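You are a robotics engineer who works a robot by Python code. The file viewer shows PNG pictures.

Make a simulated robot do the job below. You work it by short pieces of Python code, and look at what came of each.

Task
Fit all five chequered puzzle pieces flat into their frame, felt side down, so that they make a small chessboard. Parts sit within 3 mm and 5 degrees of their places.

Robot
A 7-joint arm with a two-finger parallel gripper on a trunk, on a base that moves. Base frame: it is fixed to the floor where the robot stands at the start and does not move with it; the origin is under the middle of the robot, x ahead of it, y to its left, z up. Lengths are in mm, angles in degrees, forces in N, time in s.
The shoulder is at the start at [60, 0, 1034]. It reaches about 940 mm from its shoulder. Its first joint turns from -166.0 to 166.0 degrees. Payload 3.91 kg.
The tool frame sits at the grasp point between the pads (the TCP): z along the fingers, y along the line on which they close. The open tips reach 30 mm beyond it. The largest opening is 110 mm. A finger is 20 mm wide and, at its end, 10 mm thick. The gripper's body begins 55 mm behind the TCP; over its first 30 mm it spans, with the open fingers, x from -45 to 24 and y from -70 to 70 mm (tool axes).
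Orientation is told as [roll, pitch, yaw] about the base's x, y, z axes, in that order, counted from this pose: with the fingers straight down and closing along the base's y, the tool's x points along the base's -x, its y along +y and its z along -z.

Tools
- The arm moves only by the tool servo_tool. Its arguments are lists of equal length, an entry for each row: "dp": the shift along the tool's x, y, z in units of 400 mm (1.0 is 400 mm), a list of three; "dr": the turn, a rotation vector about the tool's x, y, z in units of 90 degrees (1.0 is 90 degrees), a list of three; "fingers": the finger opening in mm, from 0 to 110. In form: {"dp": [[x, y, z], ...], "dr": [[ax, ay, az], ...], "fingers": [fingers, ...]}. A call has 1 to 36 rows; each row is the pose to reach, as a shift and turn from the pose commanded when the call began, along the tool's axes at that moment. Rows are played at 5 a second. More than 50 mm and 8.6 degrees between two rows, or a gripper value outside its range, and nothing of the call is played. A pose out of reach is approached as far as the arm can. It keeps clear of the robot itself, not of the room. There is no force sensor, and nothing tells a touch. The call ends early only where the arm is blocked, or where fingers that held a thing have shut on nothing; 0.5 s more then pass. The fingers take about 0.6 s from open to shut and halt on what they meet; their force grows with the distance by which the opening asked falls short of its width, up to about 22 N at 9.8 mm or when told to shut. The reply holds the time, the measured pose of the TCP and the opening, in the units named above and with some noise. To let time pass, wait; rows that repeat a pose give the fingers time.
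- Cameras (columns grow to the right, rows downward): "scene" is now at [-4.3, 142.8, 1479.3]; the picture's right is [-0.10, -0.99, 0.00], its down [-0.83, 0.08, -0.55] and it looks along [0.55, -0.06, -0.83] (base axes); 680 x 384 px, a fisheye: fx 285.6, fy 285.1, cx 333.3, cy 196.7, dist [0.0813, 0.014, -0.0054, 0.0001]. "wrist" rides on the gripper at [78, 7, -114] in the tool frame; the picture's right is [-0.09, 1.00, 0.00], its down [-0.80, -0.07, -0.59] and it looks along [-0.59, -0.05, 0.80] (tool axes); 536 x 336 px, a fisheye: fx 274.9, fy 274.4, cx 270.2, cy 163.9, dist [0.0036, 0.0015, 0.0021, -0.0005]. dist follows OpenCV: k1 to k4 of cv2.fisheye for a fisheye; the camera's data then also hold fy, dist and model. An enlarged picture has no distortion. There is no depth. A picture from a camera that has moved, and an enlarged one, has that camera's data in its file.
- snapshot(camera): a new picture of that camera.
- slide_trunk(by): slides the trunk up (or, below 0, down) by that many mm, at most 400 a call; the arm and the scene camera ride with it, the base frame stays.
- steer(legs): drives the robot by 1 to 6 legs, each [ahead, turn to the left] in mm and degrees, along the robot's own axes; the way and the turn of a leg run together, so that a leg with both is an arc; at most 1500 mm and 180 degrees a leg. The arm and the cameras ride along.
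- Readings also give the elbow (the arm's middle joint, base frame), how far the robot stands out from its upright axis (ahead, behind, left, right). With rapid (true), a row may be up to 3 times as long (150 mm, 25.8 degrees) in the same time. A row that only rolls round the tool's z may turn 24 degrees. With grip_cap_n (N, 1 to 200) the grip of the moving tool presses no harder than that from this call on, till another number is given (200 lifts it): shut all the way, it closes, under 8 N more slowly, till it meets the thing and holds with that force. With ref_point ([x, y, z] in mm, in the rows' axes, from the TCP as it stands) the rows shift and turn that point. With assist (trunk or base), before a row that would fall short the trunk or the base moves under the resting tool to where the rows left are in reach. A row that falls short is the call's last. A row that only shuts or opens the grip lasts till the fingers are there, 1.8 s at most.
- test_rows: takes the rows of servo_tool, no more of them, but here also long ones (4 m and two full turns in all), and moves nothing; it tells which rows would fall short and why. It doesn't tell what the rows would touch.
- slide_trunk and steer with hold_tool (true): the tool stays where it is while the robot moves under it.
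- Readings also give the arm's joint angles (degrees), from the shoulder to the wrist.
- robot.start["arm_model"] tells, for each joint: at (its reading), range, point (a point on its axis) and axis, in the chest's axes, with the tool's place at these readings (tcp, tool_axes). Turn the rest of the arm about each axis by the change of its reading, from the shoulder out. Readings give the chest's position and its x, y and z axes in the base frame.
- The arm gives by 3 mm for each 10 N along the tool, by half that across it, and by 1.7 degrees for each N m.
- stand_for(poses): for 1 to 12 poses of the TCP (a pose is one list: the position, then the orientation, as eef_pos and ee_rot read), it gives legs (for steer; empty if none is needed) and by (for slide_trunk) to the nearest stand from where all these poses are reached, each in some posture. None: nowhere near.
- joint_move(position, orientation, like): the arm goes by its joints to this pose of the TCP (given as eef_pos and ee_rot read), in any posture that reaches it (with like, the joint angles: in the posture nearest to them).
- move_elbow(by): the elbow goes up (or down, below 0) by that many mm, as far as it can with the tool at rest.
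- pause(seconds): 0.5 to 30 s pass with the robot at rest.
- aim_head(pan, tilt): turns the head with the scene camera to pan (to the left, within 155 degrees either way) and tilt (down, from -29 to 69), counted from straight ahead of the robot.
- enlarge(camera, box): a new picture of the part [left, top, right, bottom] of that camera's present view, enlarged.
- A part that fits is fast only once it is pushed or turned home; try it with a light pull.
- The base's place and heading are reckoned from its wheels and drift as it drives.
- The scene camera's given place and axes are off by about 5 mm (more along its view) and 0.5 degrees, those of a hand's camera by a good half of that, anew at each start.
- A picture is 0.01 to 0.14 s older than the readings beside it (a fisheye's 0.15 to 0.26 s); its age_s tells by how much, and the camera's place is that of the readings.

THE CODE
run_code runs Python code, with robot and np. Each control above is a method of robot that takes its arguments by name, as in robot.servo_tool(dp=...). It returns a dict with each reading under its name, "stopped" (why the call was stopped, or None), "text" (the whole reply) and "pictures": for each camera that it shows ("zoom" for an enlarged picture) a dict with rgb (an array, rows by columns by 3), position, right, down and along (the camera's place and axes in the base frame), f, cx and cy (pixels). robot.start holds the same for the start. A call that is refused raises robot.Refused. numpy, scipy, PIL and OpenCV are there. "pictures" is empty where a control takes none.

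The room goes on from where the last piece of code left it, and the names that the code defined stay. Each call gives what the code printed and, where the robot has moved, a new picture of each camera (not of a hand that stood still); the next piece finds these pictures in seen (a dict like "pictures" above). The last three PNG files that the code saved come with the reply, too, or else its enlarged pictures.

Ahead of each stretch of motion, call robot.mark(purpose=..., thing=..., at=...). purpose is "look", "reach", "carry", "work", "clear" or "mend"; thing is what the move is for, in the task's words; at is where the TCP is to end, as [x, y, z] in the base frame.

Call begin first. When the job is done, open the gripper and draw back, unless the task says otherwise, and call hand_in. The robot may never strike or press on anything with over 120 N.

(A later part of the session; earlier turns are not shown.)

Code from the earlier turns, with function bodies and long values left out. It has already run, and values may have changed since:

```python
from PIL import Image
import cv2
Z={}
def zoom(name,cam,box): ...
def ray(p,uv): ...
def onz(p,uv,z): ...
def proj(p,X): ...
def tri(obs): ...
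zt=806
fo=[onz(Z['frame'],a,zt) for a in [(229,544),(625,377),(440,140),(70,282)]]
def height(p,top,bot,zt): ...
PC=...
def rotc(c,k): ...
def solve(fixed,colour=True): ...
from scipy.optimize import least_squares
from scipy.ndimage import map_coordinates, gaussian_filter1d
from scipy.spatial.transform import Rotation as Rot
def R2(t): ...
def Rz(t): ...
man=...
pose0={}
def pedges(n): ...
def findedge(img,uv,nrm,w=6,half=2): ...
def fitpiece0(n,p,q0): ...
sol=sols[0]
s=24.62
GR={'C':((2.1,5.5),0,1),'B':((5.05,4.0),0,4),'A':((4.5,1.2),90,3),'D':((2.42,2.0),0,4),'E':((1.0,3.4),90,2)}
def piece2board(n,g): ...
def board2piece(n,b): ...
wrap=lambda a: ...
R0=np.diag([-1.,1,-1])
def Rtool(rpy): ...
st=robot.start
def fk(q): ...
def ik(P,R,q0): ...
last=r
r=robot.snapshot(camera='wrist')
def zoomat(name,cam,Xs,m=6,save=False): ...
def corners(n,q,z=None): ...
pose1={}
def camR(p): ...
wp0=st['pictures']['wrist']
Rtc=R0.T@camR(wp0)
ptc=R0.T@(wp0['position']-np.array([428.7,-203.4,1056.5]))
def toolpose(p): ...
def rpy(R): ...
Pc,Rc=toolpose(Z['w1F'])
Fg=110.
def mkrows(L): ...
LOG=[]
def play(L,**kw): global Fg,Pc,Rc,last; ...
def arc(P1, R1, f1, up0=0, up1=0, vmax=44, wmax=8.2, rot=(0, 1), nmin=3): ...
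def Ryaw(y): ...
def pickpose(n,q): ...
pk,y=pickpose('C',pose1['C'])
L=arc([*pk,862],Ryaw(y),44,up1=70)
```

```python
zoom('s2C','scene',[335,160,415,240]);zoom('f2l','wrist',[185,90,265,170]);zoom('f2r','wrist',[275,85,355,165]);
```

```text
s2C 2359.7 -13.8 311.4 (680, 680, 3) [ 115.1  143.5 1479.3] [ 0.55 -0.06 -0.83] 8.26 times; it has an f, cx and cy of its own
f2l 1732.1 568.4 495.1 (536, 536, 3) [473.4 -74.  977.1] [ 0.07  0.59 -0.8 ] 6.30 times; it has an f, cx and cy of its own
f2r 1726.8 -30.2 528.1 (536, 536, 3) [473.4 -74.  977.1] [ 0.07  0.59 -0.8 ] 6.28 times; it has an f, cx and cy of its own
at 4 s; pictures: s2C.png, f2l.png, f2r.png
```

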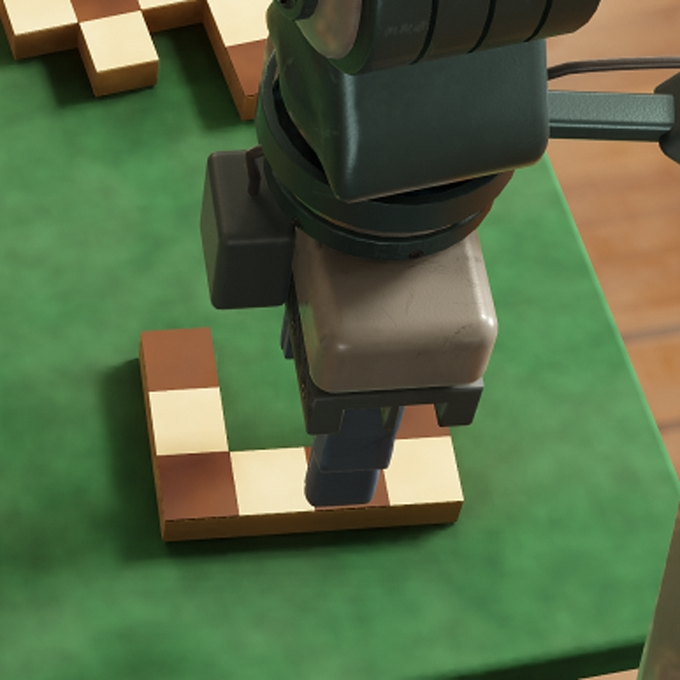

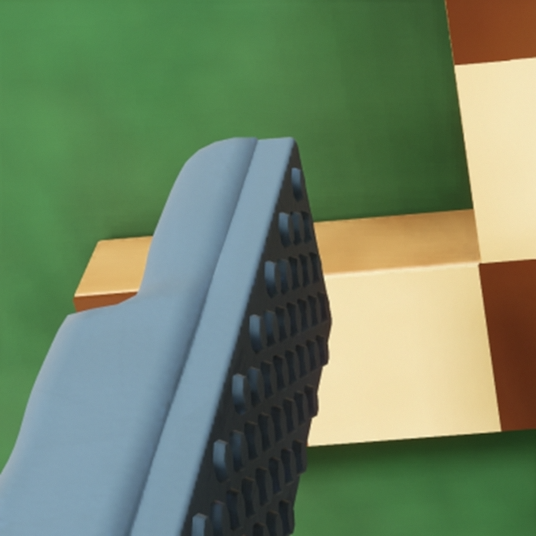

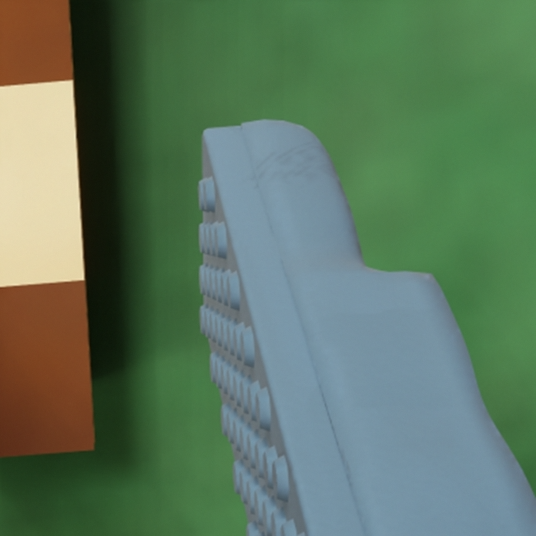

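```python
def samples(n,k=6,bottom=False):
    S=[(a+(b-a)*t,d,kind=='out',v,0) for a,b,d,kind,v in pedges(n) for t in np.linspace(.15,.85,k)]
    if bottom: S+=[(a,d,o,v,1) for a,d,o,v,_ in S if o]
    return {k:np.array([x[i] for x in S]) for i,k in enumerate(['G','D','out','col','bot'])}
def coarse(n,p,q,z,rng=14,step=.7):
    img=cv2.GaussianBlur(p['rgb'],(0,0),1).astype(float);r,g,b=img[...,0],img[...,1],img[...,2]
    light=((r>185)&(g>165)&(b>.62*r)&(r>=b+8)).astype(float);dark=((r>g*1.2)&(r>70)&(g>.42*r)&(g<.76*r)&(r<200)).astype(float)
    G=np.array([(i+a,j+c) for (i,j) in PC[n] for a in np.linspace(.05,.95,9) for c in np.linspace(.05,.95,9)]);col=np.repeat(list(PC[n].values()),81)
    W=G*s@R2(q[2]).T+q[:2];best=(-1,)
    for dx in np.arange(-rng,rng+.1,step):
        for dy in np.arange(-rng,rng+.1,step):
            U=proj(p,np.c_[W+[dx,dy],np.full(len(W),z)])[:,::-1].T
            sc=np.where(col==1,map_coordinates(light,U,order=1),map_coordinates(dark,U,order=1)).mean()
            if sc>best[0]: best=(sc,dx,dy)
    return np.array([q[0]+best[1],q[1]+best[2],q[2]]),best[0]
def handmask(p,d=9):
    img=cv2.GaussianBlur(p['rgb'],(0,0),1.5).astype(float);r,g,b=img[...,0],img[...,1],img[...,2]
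    m=((b>=r*.92)&(b>g*.85)&(r<215)).astype(np.uint8);m=cv2.morphologyEx(m,cv2.MORPH_OPEN,np.ones((5,5),np.uint8))
    return cv2.dilate(m,np.ones((2*d+1,2*d+1),np.uint8))>0
def measure(p,X,Tn,w,mask=None,thr=6):
    img=p['rgb'].astype(float);U=proj(p,X);T=proj(p,X+Tn*.1)-U;N=np.c_[-T[:,1],T[:,0]];N/=np.linalg.norm(N,axis=1)[:,None]
    M=U.copy();ok=np.zeros(len(U),bool)
    for i,(u,nn) in enumerate(zip(U,N)):
        f=findedge(img,u,nn,w)
        if f is not None and f[1]>thr and (mask is None or not mask[int(u[1]),int(u[0])]): ok[i]=True;M[i]=f[0]
    return ok,M,N
def loc(S,s_,g_,b_=.05,h_=15): return np.c_[S['G']*s_-S['D']*np.where(S['out'],g_,b_)[:,None],-h_*S['bot']]
def T6(q): return Rot.from_euler('xy',q[4:6],degrees=True).as_matrix()@Rz(q[3]),np.array(q[:3])
def fit6(n,p,q,ws=(10,5,3)):
    S=samples(n);Lc=loc(S,s,.42);Tn=np.c_[S['D'][:,::-1],np.zeros(len(Lc))];mask=handmask(p);q0=q.copy()
    for w in ws:
        R,t=T6(q);ok,M,N=measure(p,Lc@R.T+t,Tn@R.T,w,mask)
        def f(q): R,t=T6(q);return np.r_[((proj(p,Lc[ok]@R.T+t)-M[ok])*N[ok]).sum(1),q[4:6]*.3]
        r=least_squares(f,q,loss='cauchy' if w<8 else 'soft_l1',f_scale=.6);q=r.x
    return q,({k:v[ok] for k,v in S.items()},M[ok],N[ok]),np.median(np.abs(r.fun))
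OBS=[]
def addobs(name,n,cam,view):
    p=Z[name];q,sc=coarse(n,p,pose1[n],zt,step=1);q,o,e=fit6(n,p,np.array([q[0],q[1],zt,q[2],0,0]));print(name,n,round(sc,2),q,len(o[1]),round(e,2));OBS.append((name,n,cam,view,o))
for n in man: addobs(man[n][0],n,'scene','s0');addobs('s1'+n,n,'scene','s1')
addobs('w1','C','wrist','w0');addobs('w1','B','wrist','w0');addobs('w1B','B','wrist','w1');addobs('w2C','C','wrist','w2');addobs('w2D','D','wrist','w2')
# fingertip corner in nominal tool frame
def tray(p,uv):
    P,R=toolpose(p);o,d=ray(p,uv);return R.T@(o-P),R.T@d
fob=[('fl',(378,166),-1,110.1),('fr',(141,141),1,110.1),('f2l',(295,137),-1,43.9),('f2r',(203,129),1,43.9)]
def ff(q):
    o=[]
    for im,uv,sg,w in fob:
        a,d=tray(Z[im],uv);X=np.array([q[0]+sg*w/2*q[4],q[1]+sg*(w/2+q[3]),q[2]]);o+=list(np.cross(X-a,d))
    return o
r=least_squares(ff,[10,0,30,0,0]);print('tip corner x,y,z,pad inset,skew',r.x,r.x[4]*57.3,np.abs(r.fun).max())
```

```text
front A 1.0 [ 503.83  323.42  806.45 -111.55   -0.26   -0.02] 120 0.18
s1A A 1.0 [ 506.23  324.33  805.3  -111.53   -0.23    0.1 ] 120 0.19
front B 0.99 [480.81 163.35 803.72 -77.1   -0.27  -0.15] 126 0.09
s1B B 0.99 [481.92 164.14 803.7  -77.11  -0.27  -0.02] 114 0.1
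U C 1.0 [470.99  49.05 805.64 -91.61  -0.3   -0.07] 131 0.18
s1C C 1.0 [472.92  49.87 804.79 -91.6   -0.29   0.03] 132 0.14
far D 0.99 [630.23  68.25 805.56 -81.53  -0.48  -0.06] 132 0.12
s1D D 0.99 [632.    69.2  804.63 -81.52  -0.46   0.04] 132 0.09
far E 0.99 [760.33  12.18 806.55 -79.89  -0.4    0.12] 132 0.13
s1E E 1.0 [762.23  13.24 805.44 -79.9   -0.42   0.3 ] 132 0.11
w1 C 0.94 [463.39  48.14 802.43 -91.63   0.12   0.71] 132 0.19
w1 B 0.95 [471.45 160.32 804.25 -76.74   0.41   0.99] 125 0.19
w1B B 0.97 [474.52 161.56 803.36 -76.63   0.58   0.89] 126 0.19
w2C C 0.71 [471.38  48.69 797.01 -91.5   -0.32  -0.07] 106 0.19
w2D D 0.68 [625.9   65.62 801.52 -81.2   -0.3    0.86] 112 0.19
tip corner x,y,z,pad inset,skew [14.49 -1.15 29.26  0.59 -0.  ] -0.05539536297674848 0.033416000220903186
at 4 s; pictures: none, as the robot has not moved
```

```python
def corr(p,c,e=None):
    R=camR(p);P=np.array(p['position'])+R@c[:3];R=R@Rot.from_rotvec(c[3:],degrees=True).as_matrix()
    if e is not None: P=P+e[:3];R=Rot.from_rotvec(e[3:],degrees=True).as_matrix()@R
    o=dict(p);o.update(position=P,right=R[:,0],down=R[:,1],along=R[:,2]);return o
def bundle(fix_s=None,usetip=False):
    views=sorted({o[3] for o in OBS})
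    def un(x): return x[:6],x[6:12],dict(zip('ABCDE',x[12:27].reshape(5,3))),x[27],x[28],x[29],dict(zip(views,x[33:].reshape(-1,6))),x[30:33]
    def f(x):
        cw,cs,PP,z,s_,g_,EV,bs=un(x);out=[]
        for name,n,cam,view,(S,M,N) in OBS:
            p=corr(Z[name],cw if cam=='wrist' else cs,EV[view]);X=loc(S,s_,g_)@Rz(PP[n][2]).T+[*PP[n][:2],z]
            if view[1:]=='0': X=X@Rz(bs[2]).T+[bs[0],bs[1],0]
            e=((proj(p,X)-M)*N).sum(1);out.append(np.sign(e)*np.sqrt(np.log1p((e/.5)**2))*.5)
        out+=[cw/[3,3,4,.3,.3,.3],cs/[5,5,8,.5,.5,.5],bs/[1.5,1.5,.15]]+[v/[.4,.4,.4,.07,.07,.07] for v in EV.values()]
        if fix_s: out.append([(s_-fix_s)*1000])
        if usetip: out.append((tipc(cw)-[10,0,30])/[.5,.2,.7])
        return np.concatenate(out)
    x0=np.r_[np.zeros(12),np.concatenate([pose1[n] for n in 'ABCDE']),zt,s,.4,np.zeros(3+6*len(views))]
    r=least_squares(f,x0,x_scale='jac');sd=np.sqrt(np.diag(np.linalg.inv(r.jac.T@r.jac)))
    cw,cs,PP,z,s_,g_,EV,bs=un(r.x);print('cost',round(r.cost,1),'cw',cw,'sd',sd[:6],'\n cs',cs,'z,s,g',r.x[27:30],sd[27:30],'bs',bs,'tip',tipc(cw));print(PP);print(EV)
    return un(r.x)
TIP=np.array([14.49,-1.15,29.26])
def tipc(cw): return ptc+Rtc@cw[:3]+Rtc@Rot.from_rotvec(cw[3:],degrees=True).as_matrix()@Rtc.T@(TIP-ptc)
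B1=bundle();B2=bundle(usetip=True)
```

```text
cost 81.3 cw [ 0.85  1.62  1.5  -0.3  -0.05  0.07] sd [0.7  1.93 2.61 0.08 0.15 0.19] 
 cs [-2.02  6.18 -8.31 -0.07 -0.25  0.19] z,s,g [793.48  25.15   0.41] [3.44 0.11 0.02] bs [-0.21 -0.01 -0.06] tip [11.48 -0.66 29.16]
{'A': array([ 506.26,  335.18, -111.56]), 'B': array([479.93, 171.18, -77.13]), 'C': array([470.98,  54.46, -91.62]), 'D': array([633.44,  74.08, -81.45]), 'E': array([766.63,  16.76, -79.75])}
{'s0': array([ 0.02,  0.06, -0.12,  0.02,  0.04, -0.01]), 's1': array([-0.06, -0.04,  0.11, -0.01, -0.04,  0.01]), 'w0': array([-0.01, -0.06, -0.09, -0.04, -0.03,  0.04]), 'w1': array([ 0.06,  0.06,  0.01, -0.01, -0.03, -0.01]), 'w2': array([-0.01, -0.02,  0.09, -0.04,  0.05, -0.03])}
cost 82.9 cw [ 1.23  2.04  2.75 -0.26  0.11 -0.09] sd [0.29 0.58 0.61 0.08 0.12 0.14] 
 cs [-1.85  7.28 -9.11 -0.07 -0.36  0.02] z,s,g [792.3   25.19   0.41] [1.18 0.1  0.02] bs [ 0.15  0.23 -0.06] tip [10.44 -0.03 29.97]
{'A': array([ 504.75,  336.95, -111.36]), 'B': array([478.97, 172.58, -76.92]), 'C': array([470.44,  55.62, -91.41]), 'D': array([633.08,  75.85, -81.23]), 'E': array([766.7 ,  18.93, -79.54])}
{'s0': array([ 0.08,  0.  , -0.13,  0.02,  0.04, -0.01]), 's1': array([-0.13,  0.01,  0.12, -0.01, -0.04,  0.01]), 'w0': array([-0.09, -0.02, -0.09, -0.03, -0.02,  0.04]), 'w1': array([-0.05,  0.1 ,  0.04,  0.  , -0.01,  0.01]), 'w2': array([ 0.19, -0.1 ,  0.06, -0.04,  0.02, -0.05])}
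at 4 s; pictures: none, as the robot has not moved
```

```python
B3=bundle(fix_s=25,usetip=True);cw,cs,PP,zt,s,g_=B3[:6];s=25.
cam=lambda name:corr(Z[name],cw if Z[name]['rgb'].shape[1]==536 else cs)
# frame model: dims = inner half, outer half, cube top above rim, cube half, rim depth
def frame_model(dm,k=14):
    a,b,hc,c,dp=dm;X=[];T=[];D=[];K=[]
    for j in range(4):
        d=np.r_[R2(90*j)@[1,0],0];t=np.r_[R2(90*j)@[0,1],0]
        for u in np.linspace(-.93,.93,2*k): X+=[d*a+t*a*u,d*b+t*b*u];T+=[t,t];D+=[-d,d];K+=[0,1]
        for u in np.linspace(-.7,.7,8): X.append(np.array([1.5*s,.5*s,hc])+d*c+t*c*u);T.append(t);D.append(d);K.append(2)
    return np.array(X),np.array(T),np.array(D),np.array(K)
def overlay(p,Xs,name,M=None,sc=2):
    im=cv2.resize(p['rgb'],None,fx=sc,fy=sc,interpolation=cv2.INTER_CUBIC)
    for u in proj(p,Xs):
        if np.abs(u).max()<5000: cv2.circle(im,tuple(np.round(((u+.5)*sc-.5)*16).astype(int).tolist()),20,(0,255,255),-1,cv2.LINE_AA,4)
    if M is not None:
        for u in M: cv2.circle(im,tuple(np.round(((u+.5)*sc-.5)*16).astype(int).tolist()),48,(0,0,255),1,cv2.LINE_AA,4)
    Image.fromarray(im).save(name+'.png')
EV=B3[6]
V=[corr(Z['frame'],cs,EV['s0']),corr(Z['s1F'],cs,EV['s1']),corr(Z['w2'],cw,EV['w0']),corr(Z['w1F'],cw,EV['w1'])]
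fi=[onz(V[0],a,zt) for a in [(247,507),(577,368),(426,167),(113,289)]]
x=np.r_[np.mean(fi,0),-64.2,76,90.5,6.5,12.1,np.zeros(8)]
for w in (9,4,3):
    X,T,D,K=frame_model([*x[4:8],9]);ms=[measure(p,X@Rz(x[3]).T+x[:3]+[*x[8+2*i:10+2*i],0],T@Rz(x[3]).T,w,thr=4) for i,p in enumerate(V)]
    def f(x):
        X=frame_model([*x[4:8],9])[0]@Rz(x[3]).T+x[:3]
        return np.concatenate([((proj(p,X+[*x[8+2*i:10+2*i],0])-M)*N).sum(1)[ok] for i,(p,(ok,M,N)) in enumerate(zip(V,ms))]+[x[8:]])
    r=least_squares(f,x,loss='soft_l1',f_scale=.3);x=r.x
print(x,np.median(np.abs(r.fun)));FP=x[:4].copy();DM=[*x[4:8],9]
overlay(V[1],frame_model(DM)[0]@Rz(x[3]).T+x[:3]+[*x[10:12],0],'ov')
```

```text
cost 84.6 cw [ 1.48  1.93  2.61 -0.24  0.02 -0.08] sd [0.26 0.57 0.6  0.08 0.11 0.14] 
 cs [-0.39  6.57 -4.6  -0.08 -0.33  0.06] z,s,g [794.04  25.     0.4 ] [0.79 0.   0.02] bs [-0.65 -0.1  -0.07] tip [10.67  0.01 29.95]
{'A': array([ 504.74,  333.43, -111.41]), 'B': array([479.01, 170.33, -76.99]), 'C': array([470.44,  54.23, -91.47]), 'D': array([631.87,  74.16, -81.28]), 'E': array([764.43,  17.53, -79.59])}
{'s0': array([ 0.15, -0.07, -0.13,  0.01,  0.04, -0.01]), 's1': array([-0.19,  0.07,  0.12, -0.01, -0.04,  0.02]), 'w0': array([-0.1 ,  0.07, -0.2 , -0.04, -0.  ,  0.04]), 'w1': array([-0.04,  0.17, -0.03,  0.  , -0.01,  0.02]), 'w2': array([ 0.18, -0.25,  0.25, -0.03,  0.04, -0.05])}
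[730.46 302.59 795.87 -64.23  76.19  90.02   7.86  12.31   0.33  -0.31   0.73   0.68  -1.19  -1.22  -0.29   0.37] 0.17337218683874203
at 4 s; pictures: ov.png
```

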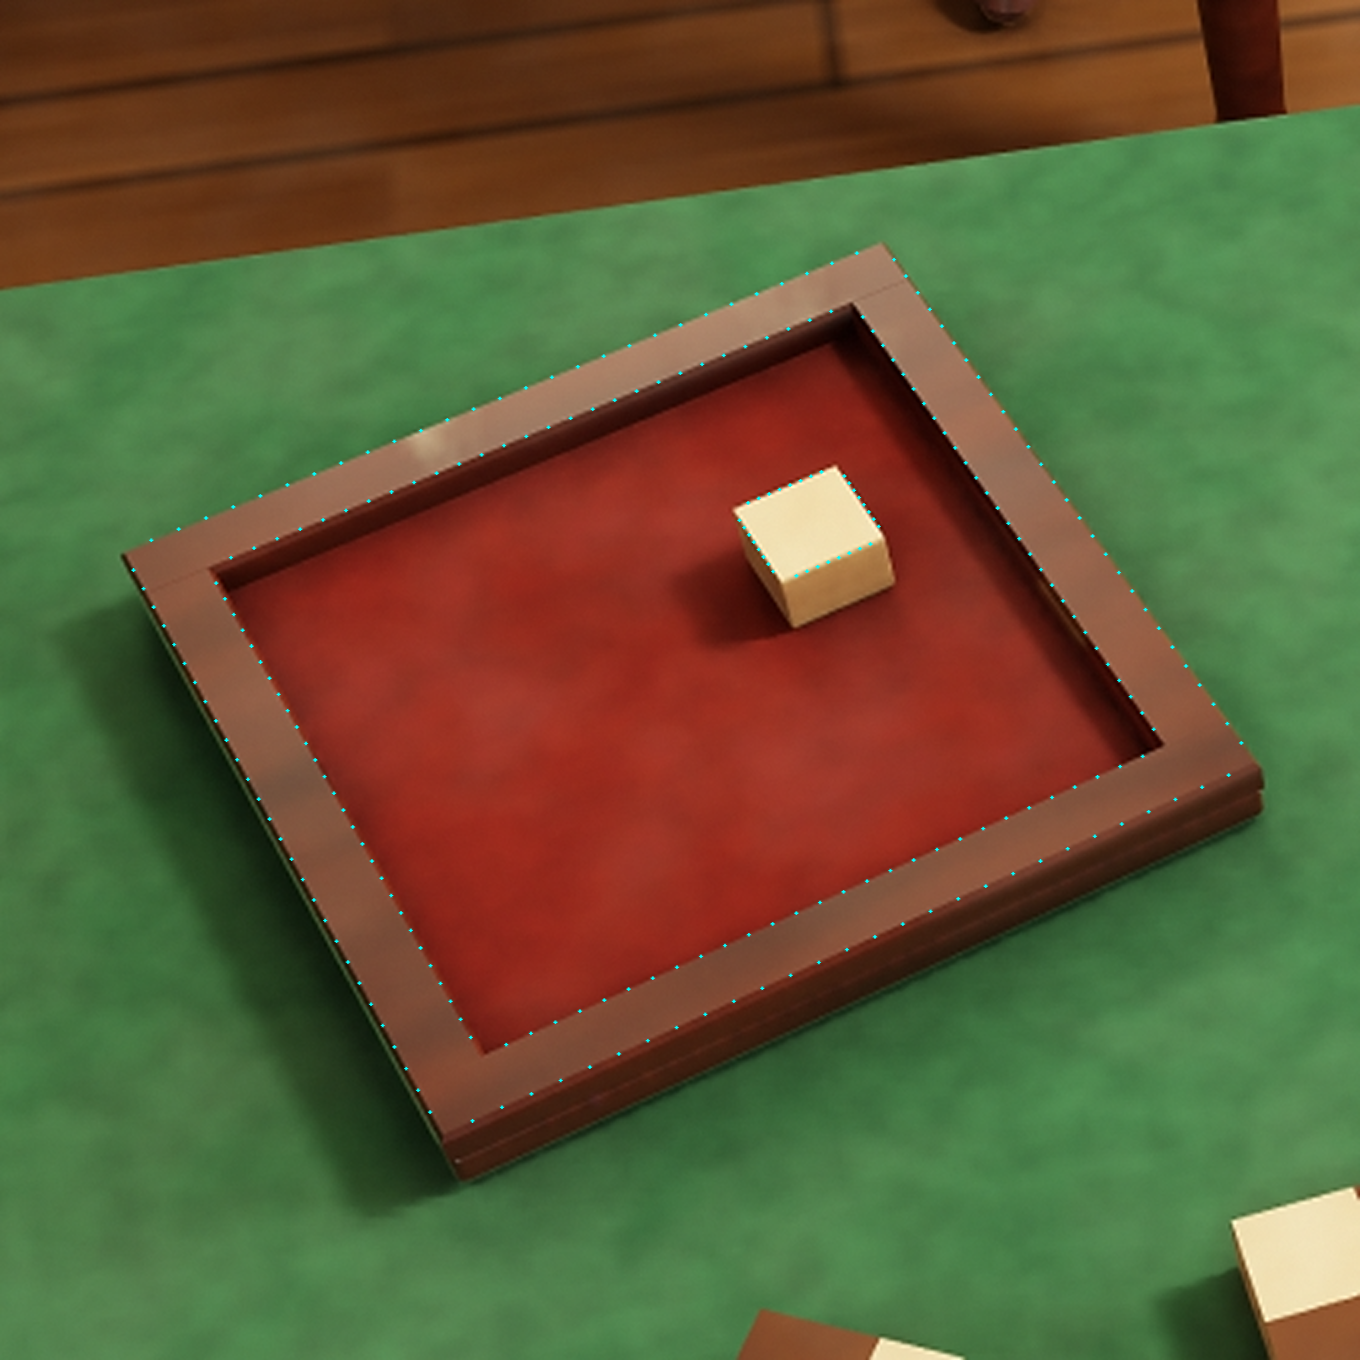

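```python
def see_piece(n,name,view=None):
    z=zoomat(name,'wrist',corners(n,PP[n]),m=12);p=corr(z,cw)
    q,sc=coarse(n,p,PP[n],zt,rng=5,step=.5);q,o,e=fit6(n,p,np.array([q[0],q[1],zt,q[2],0,0]));print(name,round(sc,2),q,len(o[1]),round(e,2))
    if view: OBS.append((name,n,'wrist',view,o))
    return q
def grasp_target(n,q,name,depth):
    P,R=toolpose(Z[name]);Rq,tq=T6(q);b,yw,wd=GR[n]
    X=Rq@np.r_[board2piece(n,b)*s,0]+tq+[0,0,30-depth];y=wrap(q[3]-90*sol[n][0]+yw)
    print('shift',X-P,'turn',wrap(y-rpy(R)[2]))
    return Pc+X-P,Rz(wrap(y-rpy(R)[2]))@Rc
q=see_piece('C','w2Cb');P1,R1=grasp_target('C',q,'w2Cb',6.5)
robot.mark(purpose='reach',thing='U-shaped puzzle piece',at=P1.tolist())
play(arc(P1,R1,44,vmax=25)+[(P1,R1,0)]);
q=see_piece('C','w3C')
def inhand(n,q,name):
    P,R=toolpose(Z[name]);Rq,tq=T6(q);Rh,th=R.T@Rq,R.T@(tq-P)
    print('grip point in tool',Rh@np.r_[board2piece(n,GR[n][0])*s,0]+th,'piece normal in tool (deg)',np.degrees(Rh[:2,2]),'yaw',wrap(q[3]-90*sol[n][0]+GR[n][1]-rpy(R)[2]).round(2));return Rh,th
H=inhand('C',q,'w3C');Image.fromarray(Z['w3C']['rgb']).save('a.png')
```

```text
w2Cb 0.84 [470.21  54.6  793.88 -91.42  -0.06  -0.07] 106 0.2
shift [ -0.39   2.68 -45.88] turn 0.22601607319367645
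t 6.3 stopped stopped in row 5: the arm was blocked; the commanded pose is now the measured one | cmd [482.99   5.57 816.12] [ 0.    0.   88.74] | cam [481.33   5.43 825.46] [ 0.48 -0.08 88.84] | eef [482.4, 6.5, 826.2] [0.5, 0.1, 88.7] grip 0.1 
 q [4.8, 24.5, 6.3, 143.0, -11.0, 13.4, -77.1] [-479.0, 131.0]
w3C 0.26 [518.39 227.01  15.76 -96.37  -0.    -0.  ] 3 0.01
grip point in tool [-172.7   -47.46  809.58] piece normal in tool (deg) [-0.08  0.48] yaw -5.22
at 6 s; pictures: scene, wrist, a.png
```

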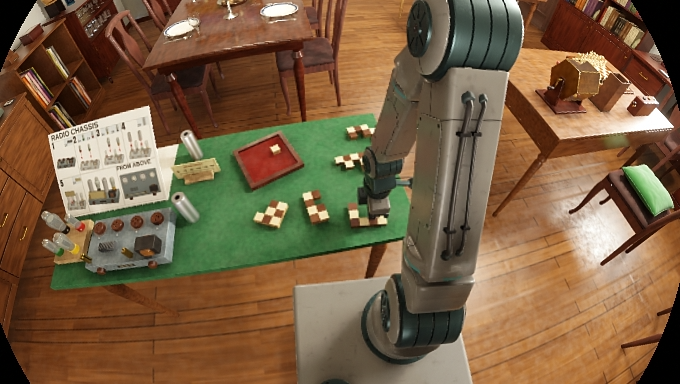

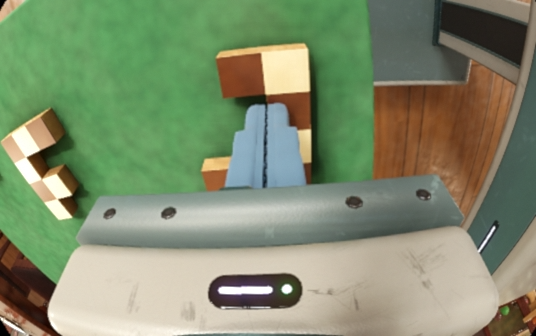

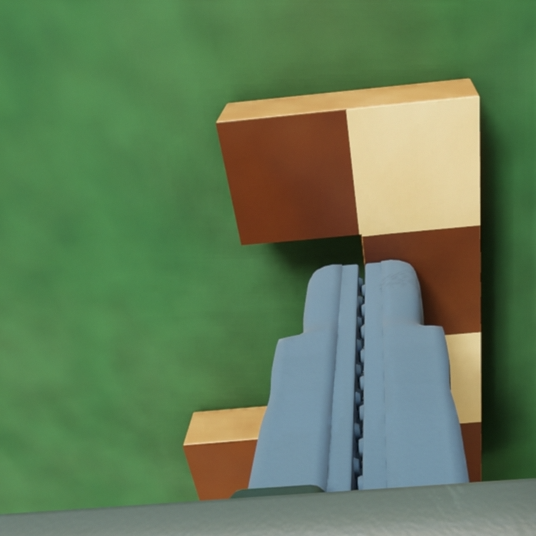

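```python
print(last['text'])
p=corr(Z['w3C'],cw)
def fit_from_pts(n,p,pts,z):
    G=np.array([a for a,b in pts],float);W=np.array([onz(p,b,z)[:2] for a,b in pts])
    r=least_squares(lambda q:((G*s)@R2(q[2]).T+q[:2]-W).ravel(),PP[n]);return np.array([r.x[0],r.x[1],z,r.x[2],0,0])
q=fit_from_pts('C',p,[((4,0),(479,96)),((4,2),(217,124)),((3,2),(241,245)),((1,2),(184,446)),((2,0),(481,331))],zt)
q,o,e=fit6('C',p,q);print(q,len(o[1]),e);H=inhand('C',q,'w3C')
Pc,Rc=toolpose(Z['w3C']);PP['C']=q[[0,1,3]]
P1,R1=grasp_target('C',q,'w3C',6.5);R1=Ryaw(rpy(R1)[2])
L=[(Pc+[0,0,7],Rc,0),(Pc+[-1,0,9],Rc,0),(P1+[0,0,16],R1,48),(P1+[0,0,13],R1,48),(P1+[0,0,4],R1,48),(P1,R1,48)]
print(robot.test_rows(**mkrows(L))['text'])
zoom('s3C','scene',[335,170,415,250]);
```

```text
t: 6.3
eef_pos: [482.4, 6.5, 826.2]
ee_rot: [0.5, 0.1, 88.7]
grip_width: 0.1
joint angles: [4.8, 24.5, 6.3, 143.0, -11.0, 13.4, -77.1]
elbow: [369.2, -12.6, 1364.1]
joints allow a turn about the tool's z of: [330.0, -150.0]
trunk travel left (down, up): [-479.0, 131.0]
robot x, y, heading: [122.9, -2.4, -0.2]
stands out: [420.0, 250.0, 258.0, 258.0]
chest position: [119.1, 0.3, 1032.5]
chest axes: [[1.0, 0.0005, 0.0003], [-0.0005, 1.0, -0.0001], [-0.0003, 0.0001, 1.0]]
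head pan, tilt: [-5.7, 56.5]
stopped in row 5: the arm was blocked; the commanded pose is now the measured one
[456.74  64.36 794.2  -90.84  -0.31   0.32] 68 0.212208674984047
grip point in tool [-10.95  12.75  31.19] piece normal in tool (deg) [-0.4   0.16] yaw 0.31
shift [-12.78  11.25  -7.57] turn 0.3136767349332672
every row is in reach
s3C 2352.4 -13.8 225.8 (680, 680, 3) [ 114.8  143.4 1479. ] [ 0.55 -0.06 -0.83] 8.24 times; it has an f, cx and cy of its own
at 6 s; pictures: scene, wrist, s3C.png
```

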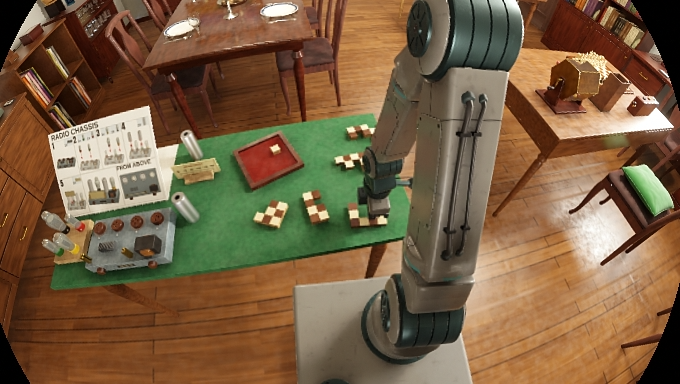

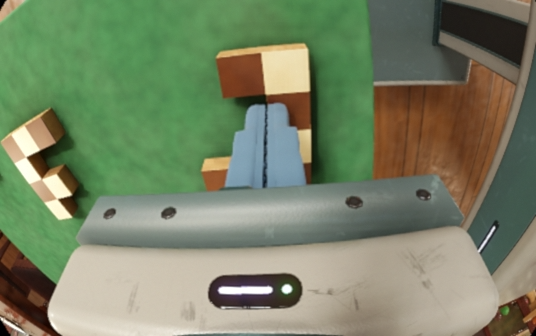

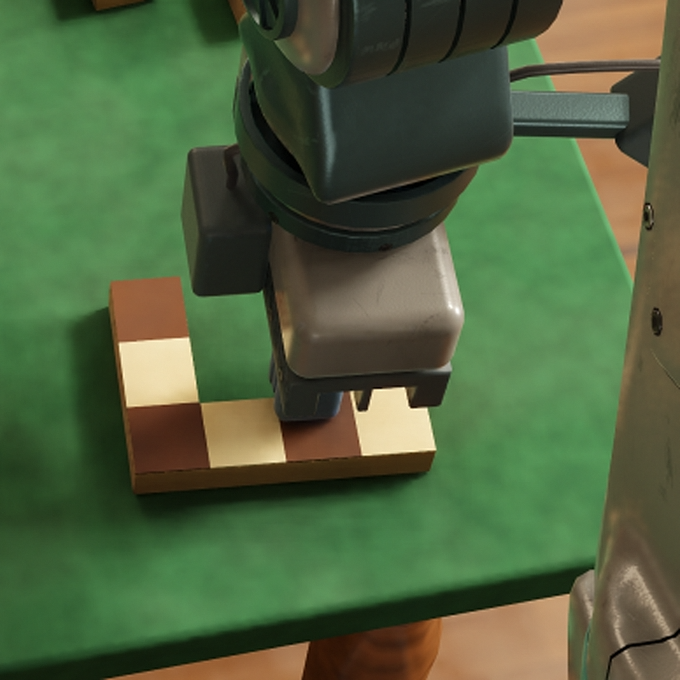

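```python
Fg=0
robot.mark(purpose='mend',thing='U-shaped puzzle piece',at=P1.tolist())
L=[(Pc+[0,0,8],Rc,0),(Pc+[0,0,12],Rc,0),((Pc+P1)/2+[0,0,16],R1,30),(P1+[0,0,15],R1,48),(P1+[0,0,12],R1,48)]
play(L);q=see_piece('C','w4C');H=inhand('C',q,'w4C');Image.fromarray(Z['w4C']['rgb']).save('a.png')
```

```text
t 7.5 stopped None | cmd [468.54  16.69 829.89] [ 0.    0.   89.16] | cam [468.67  17.32 830.08] [-0.08 -0.05 89.33] | eef [468.7, 17.6, 829.8] [0.0, 0.0, 89.3] grip 48.6 
 q [2.2, 22.8, 6.0, 145.5, -11.2, 12.0, -75.0] [-479.0, 131.0]
w4C 0.75 [456.52  65.32 792.55 -90.78  -0.13  -0.  ] 106 0.19
grip point in tool [-0.3   0.36 37.42] piece normal in tool (deg) [-0.18 -0.08] yaw -0.11
at 8 s; pictures: scene, wrist, a.png
```

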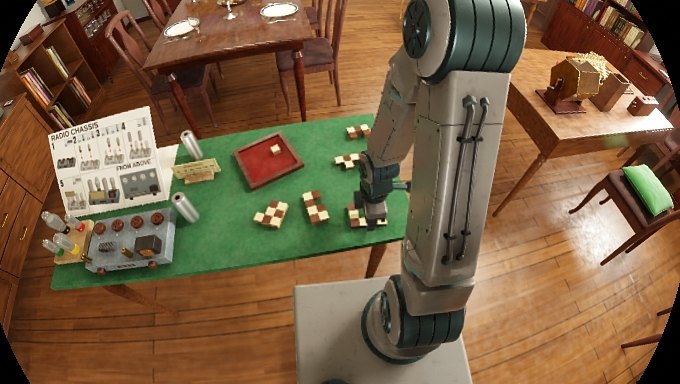

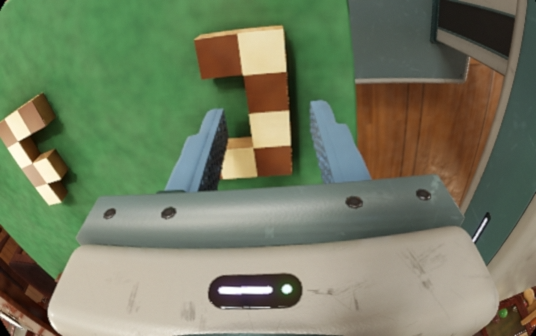

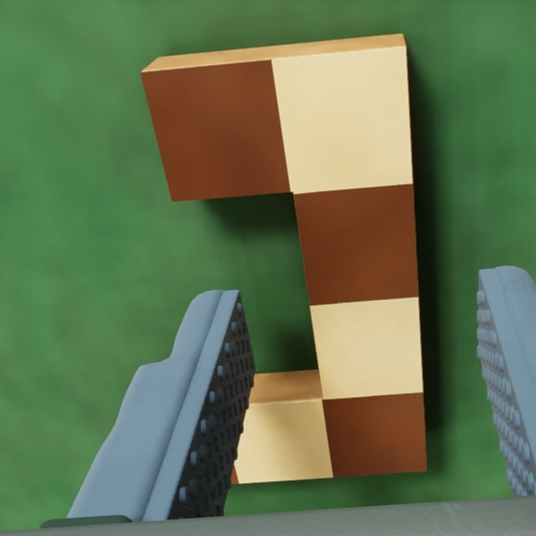

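```python
PP['C']=q[[0,1,3]]
P1,R1=grasp_target('C',q,'w4C',6.5)
robot.mark(purpose='mend',thing='U-shaped puzzle piece',at=P1.tolist())
play([(Pc*.3+P1*.7,R1,40),(P1,R1,34)])
q=see_piece('C','w5C');H=inhand('C',q,'w5C')
gp=H[0]@np.r_[board2piece('C',GR['C'][0])*s,0]+H[1]
if abs(gp[2]-23.5)<1.5 and abs(gp[1])<2:
    play([(Pc,Rc,12)]);q=see_piece('C','w6C');H=inhand('C',q,'w6C');Image.fromarray(Z['w6C']['rgb']).save('a.png')
```

```text
shift [ -0.31   0.34 -13.92] turn -0.1102306543433258
t 8.4 stopped None | cmd [468.24  17.02 815.97] [ 0.    0.   89.05] | cam [467.4   18.28 817.13] [-0.14 -0.16 89.03] | eef [469.0, 16.9, 815.9] [0.0, 0.0, 89.0] grip 34.4 
 q [0.8, 25.6, 4.4, 145.5, -11.9, 9.2, -74.0] [-479.0, 131.0]
w5C 0.71 [455.63  66.   795.67 -90.7   -0.05  -0.1 ] 93 0.21
grip point in tool [-0.01 -0.1  21.4 ] piece normal in tool (deg) [-0.2  -0.04] yaw 0.27
at 8 s; pictures: scene, wrist, 064_zoom.png
```

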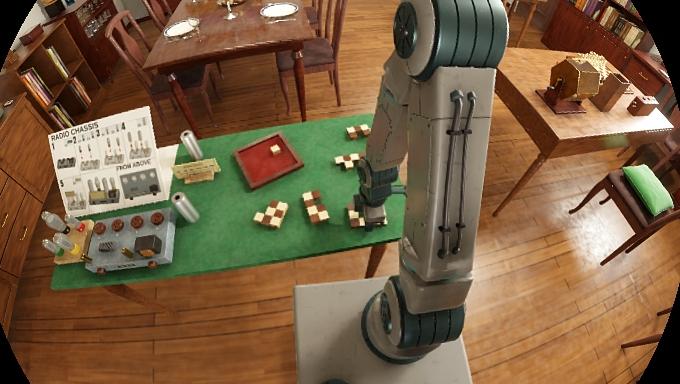

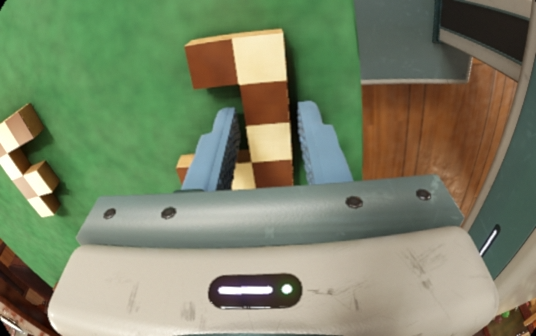

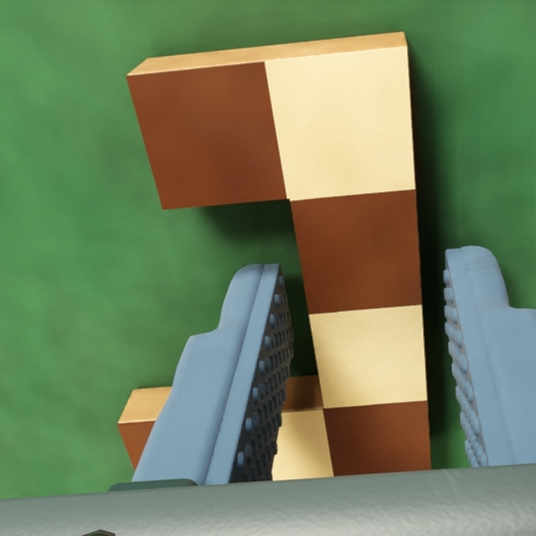

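```python
import time
print([ (k,Z[k]['age_s']) for k in ['w2Cb','w3C','w4C','w5C']])
for i in range(2):
    q=see_piece('C','w5Cb');H=inhand('C',q,'w5Cb');print(Z['w5Cb']['age_s'],Z['w5Cb']['position']);time.sleep(.5)
r=robot.pause(seconds=0.5);print(r['t'],r['eef_pos'],r['joint angles'])
q=see_piece('C','w5Cb');H=inhand('C',q,'w5Cb');print(Z['w5Cb']['age_s'],Z['w5Cb']['position'])
```

```text
[('w2Cb', 0.246), ('w3C', 0.246), ('w4C', 0.235), ('w5C', 0.253)]
w5Cb 0.71 [455.63  66.   795.67 -90.7   -0.05  -0.11] 93 0.22
grip point in tool [-0.01 -0.1  21.4 ] piece normal in tool (deg) [-0.2  -0.03] yaw 0.27
0.253 [459.4 -59.9 930.9]
w5Cb 0.69 [455.63  66.   795.67 -90.7   -0.05  -0.1 ] 93 0.21
grip point in tool [-0.01 -0.1  21.4 ] piece normal in tool (deg) [-0.2  -0.03] yaw 0.27
0.253 [459.4 -59.9 930.9]
8.9 [468.9, 16.9, 815.8] [0.8, 25.6, 4.4, 145.5, -11.9, 9.2, -74.0]
w5Cb 0.7 [455.6   65.99 796.63 -90.77  -0.02  -0.02] 93 0.2
grip point in tool [ 0.01 -0.14 20.47] piece normal in tool (deg) [-0.17 -0.11] yaw 0.19
0.231 [459.3 -59.9 930.9]
at 9 s; pictures: scene, wrist, 067_zoom.png, 069_zoom.png, 072_zoom.png
```

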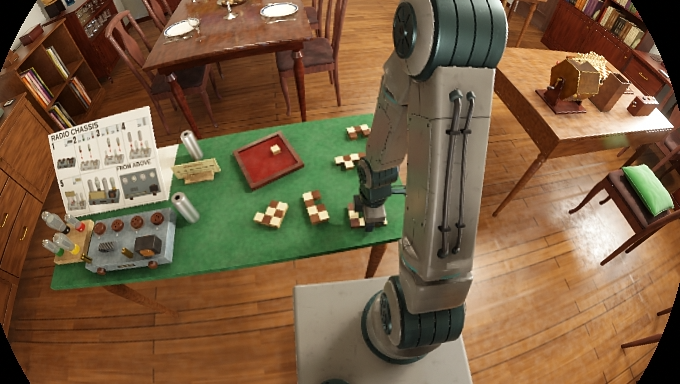

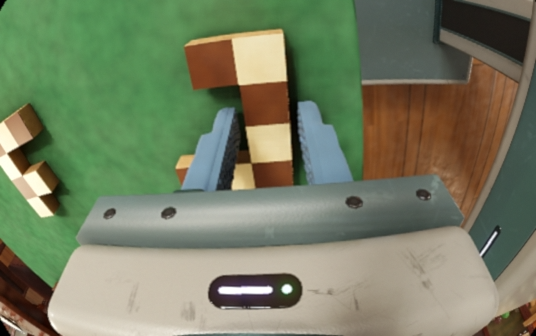

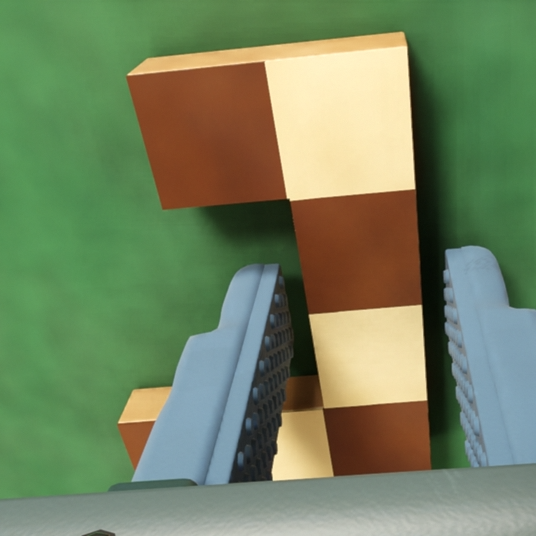

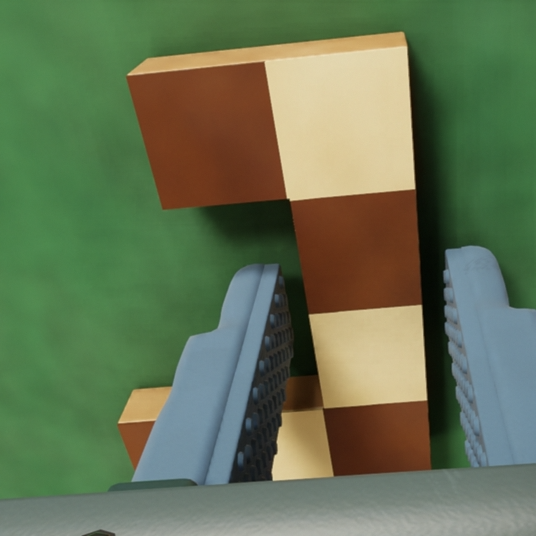

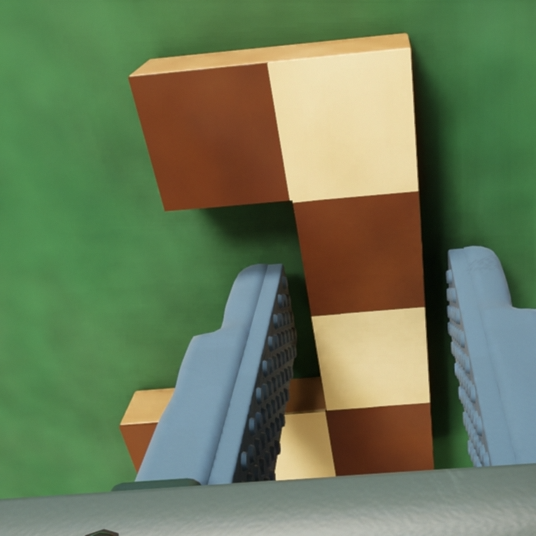

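```python
OBS=[o for o in OBS if o[3] not in ('w2',)]
robot.mark(purpose='reach',thing='U-shaped puzzle piece',at=(Pc+[0,0,2.5]).tolist())
P1=Pc+[0,0,2.5]
play([(P1,Rc,30),(P1,Rc,12)]);robot.pause(seconds=.5)
q=see_piece('C','w6C');H=inhand('C',q,'w6C');Image.fromarray(Z['w6C']['rgb']).save('a.png')
```

```text
t 9.5 stopped None | cmd [468.24  17.02 818.47] [ 0.    0.   89.05] | cam [467.96  18.26 817.27] [ 0.1  -0.13 89.15] | eef [469.2, 18.6, 818.2] [0.1, 0.0, 89.0] grip 23.4 
 q [1.0, 25.1, 4.7, 145.5, -11.8, 9.7, -74.0] [-479.0, 131.0]
w6C 0.68 [456.13  65.88 796.05 -90.75  -0.13   0.26] 75 0.19
grip point in tool [ 0.08 -0.04 21.17] piece normal in tool (deg) [-0.26 -0.17] yaw 0.11
at 10 s; pictures: scene, wrist, a.png
```

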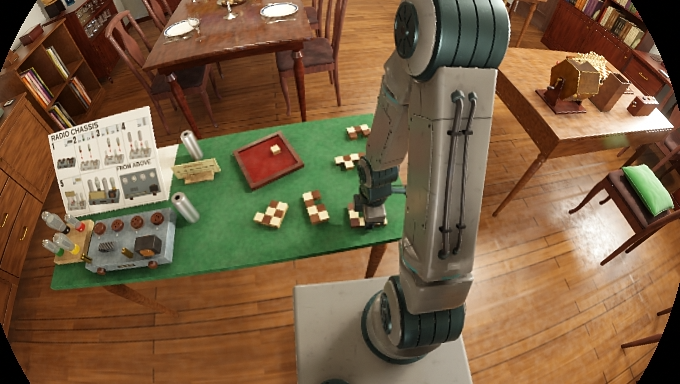

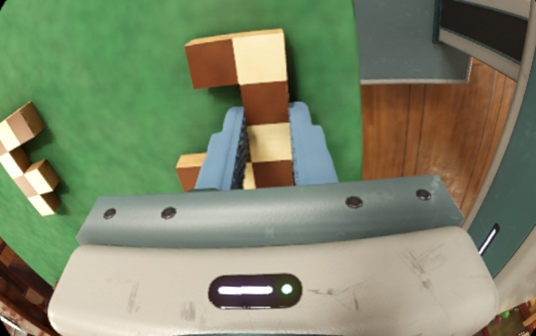

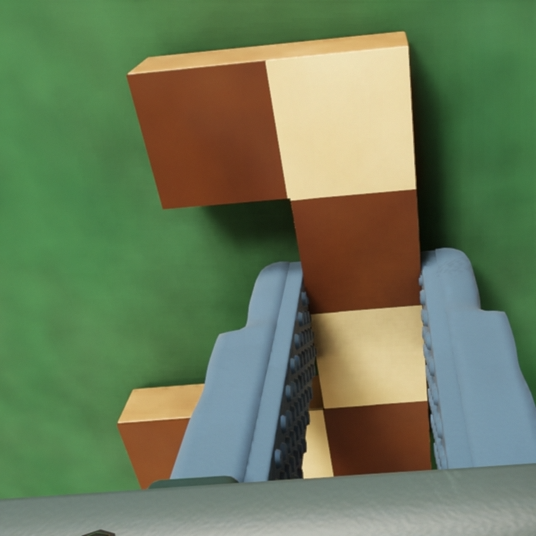

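```python
zt=795.7;FP[2]=796.7
def placexy(n): return FP[:2]+R2(FP[3])@(np.array(GR[n][0])-3)*s
P1=np.r_[placexy('C'),848.];R1=Ryaw(FP[3]+GR['C'][1])
L=arc(P1,R1,12,up0=110,up1=70,rot=(.1,.9));print(len(L),robot.test_rows(**mkrows(L))['text'])
robot.mark(purpose='carry',thing='U-shaped puzzle piece',at=[*P1[:2].tolist(),828])
play(L);robot.pause(seconds=.5)
zoom('h1','wrist',[150,0,400,200]);zoom('h2','wrist',[20,0,270,215]);zoom('h3','scene',[225,115,320,200]);
```

```text
22 every row is in reach
t 14.9 stopped None | cmd [776.97 350.02 848.  ] [  0.     0.   -64.23] | cam [779.2  351.36 847.32] [ -0.17   0.   -64.18] | eef [777.5, 350.3, 847.3] [-0.1, 0.1, -64.2] grip 23.4 
 q [-39.0, 66.2, -22.2, 49.8, 22.1, 67.4, 85.0] [-479.0, 131.0]
h1 476.1 255.7 411.0 (536, 536, 3) [750.9 424.2 961.3] [ 0.21 -0.56 -0.8 ] 1.73 times; it has an f, cx and cy of its own
h2 343.4 536.1 398.1 (536, 536, 3) [750.9 424.2 961.3] [ 0.21 -0.56 -0.8 ] 1.25 times; it has an f, cx and cy of its own
h3 1912.1 768.7 618.8 (680, 680, 3) [ 115.3  143.6 1479.3] [ 0.55 -0.06 -0.83] 6.70 times; it has an f, cx and cy of its own
at 15 s; pictures: scene, wrist, h1.png, h2.png, h3.png
```

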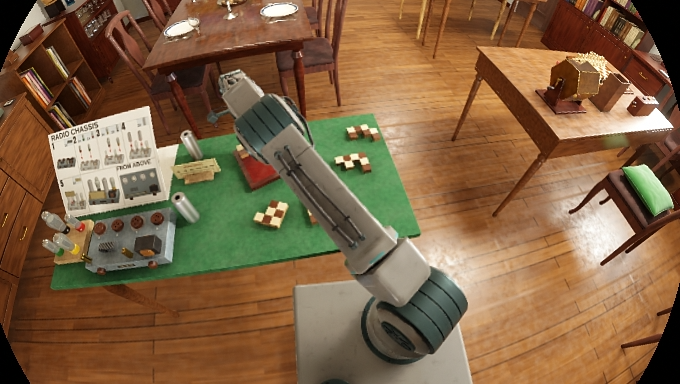

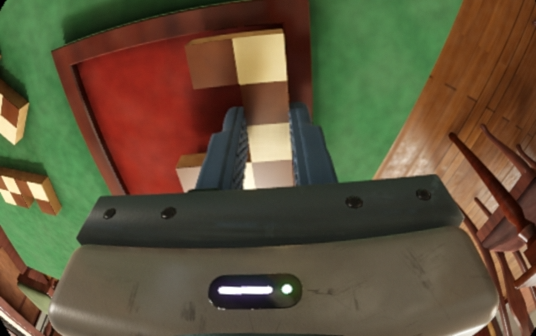

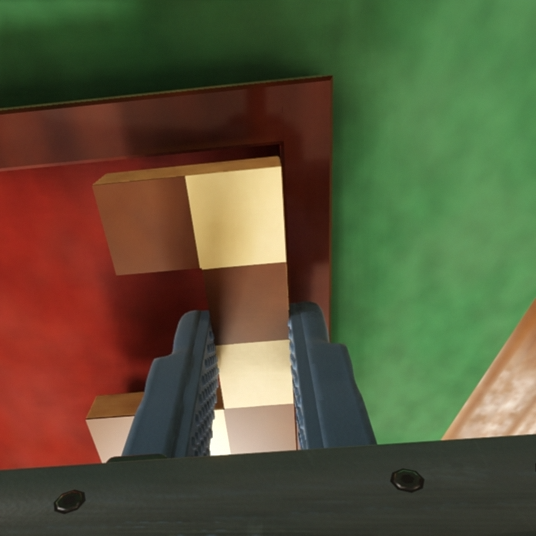

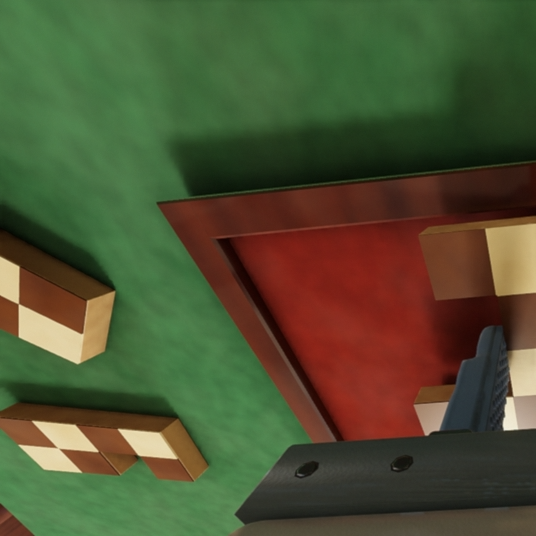

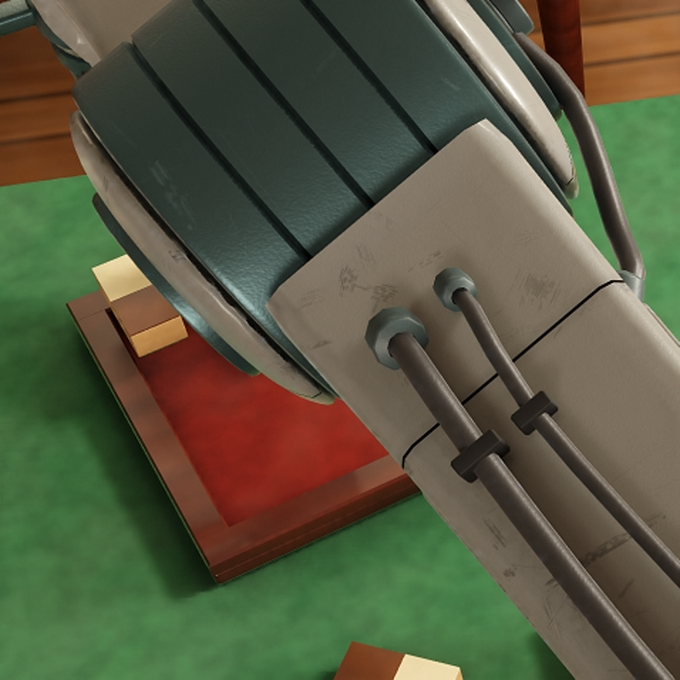

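```python
for nm,b in [('h1',[240,0,330,80]),('h2',[45,25,125,105]),('h3',[70,115,150,200])]:
    z=zoom(nm,'wrist',b);Image.fromarray((255*(z['rgb']/255.)**.6).astype(np.uint8)).resize((900,900),Image.BICUBIC).save(nm+'.png')
```

```text
h1 1419.3 178.0 982.7 (536, 536, 3) [750.9 424.2 961.3] [ 0.21 -0.56 -0.8 ] 5.16 times; it has an f, cx and cy of its own
h2 871.4 1052.5 697.9 (536, 536, 3) [750.9 424.2 961.3] [ 0.21 -0.56 -0.8 ] 3.17 times; it has an f, cx and cy of its own
h3 1236.2 1113.1 304.1 (536, 536, 3) [750.9 424.2 961.3] [ 0.21 -0.56 -0.8 ] 4.50 times; it has an f, cx and cy of its own
at 15 s; pictures: h1.png, h2.png, h3.png
```

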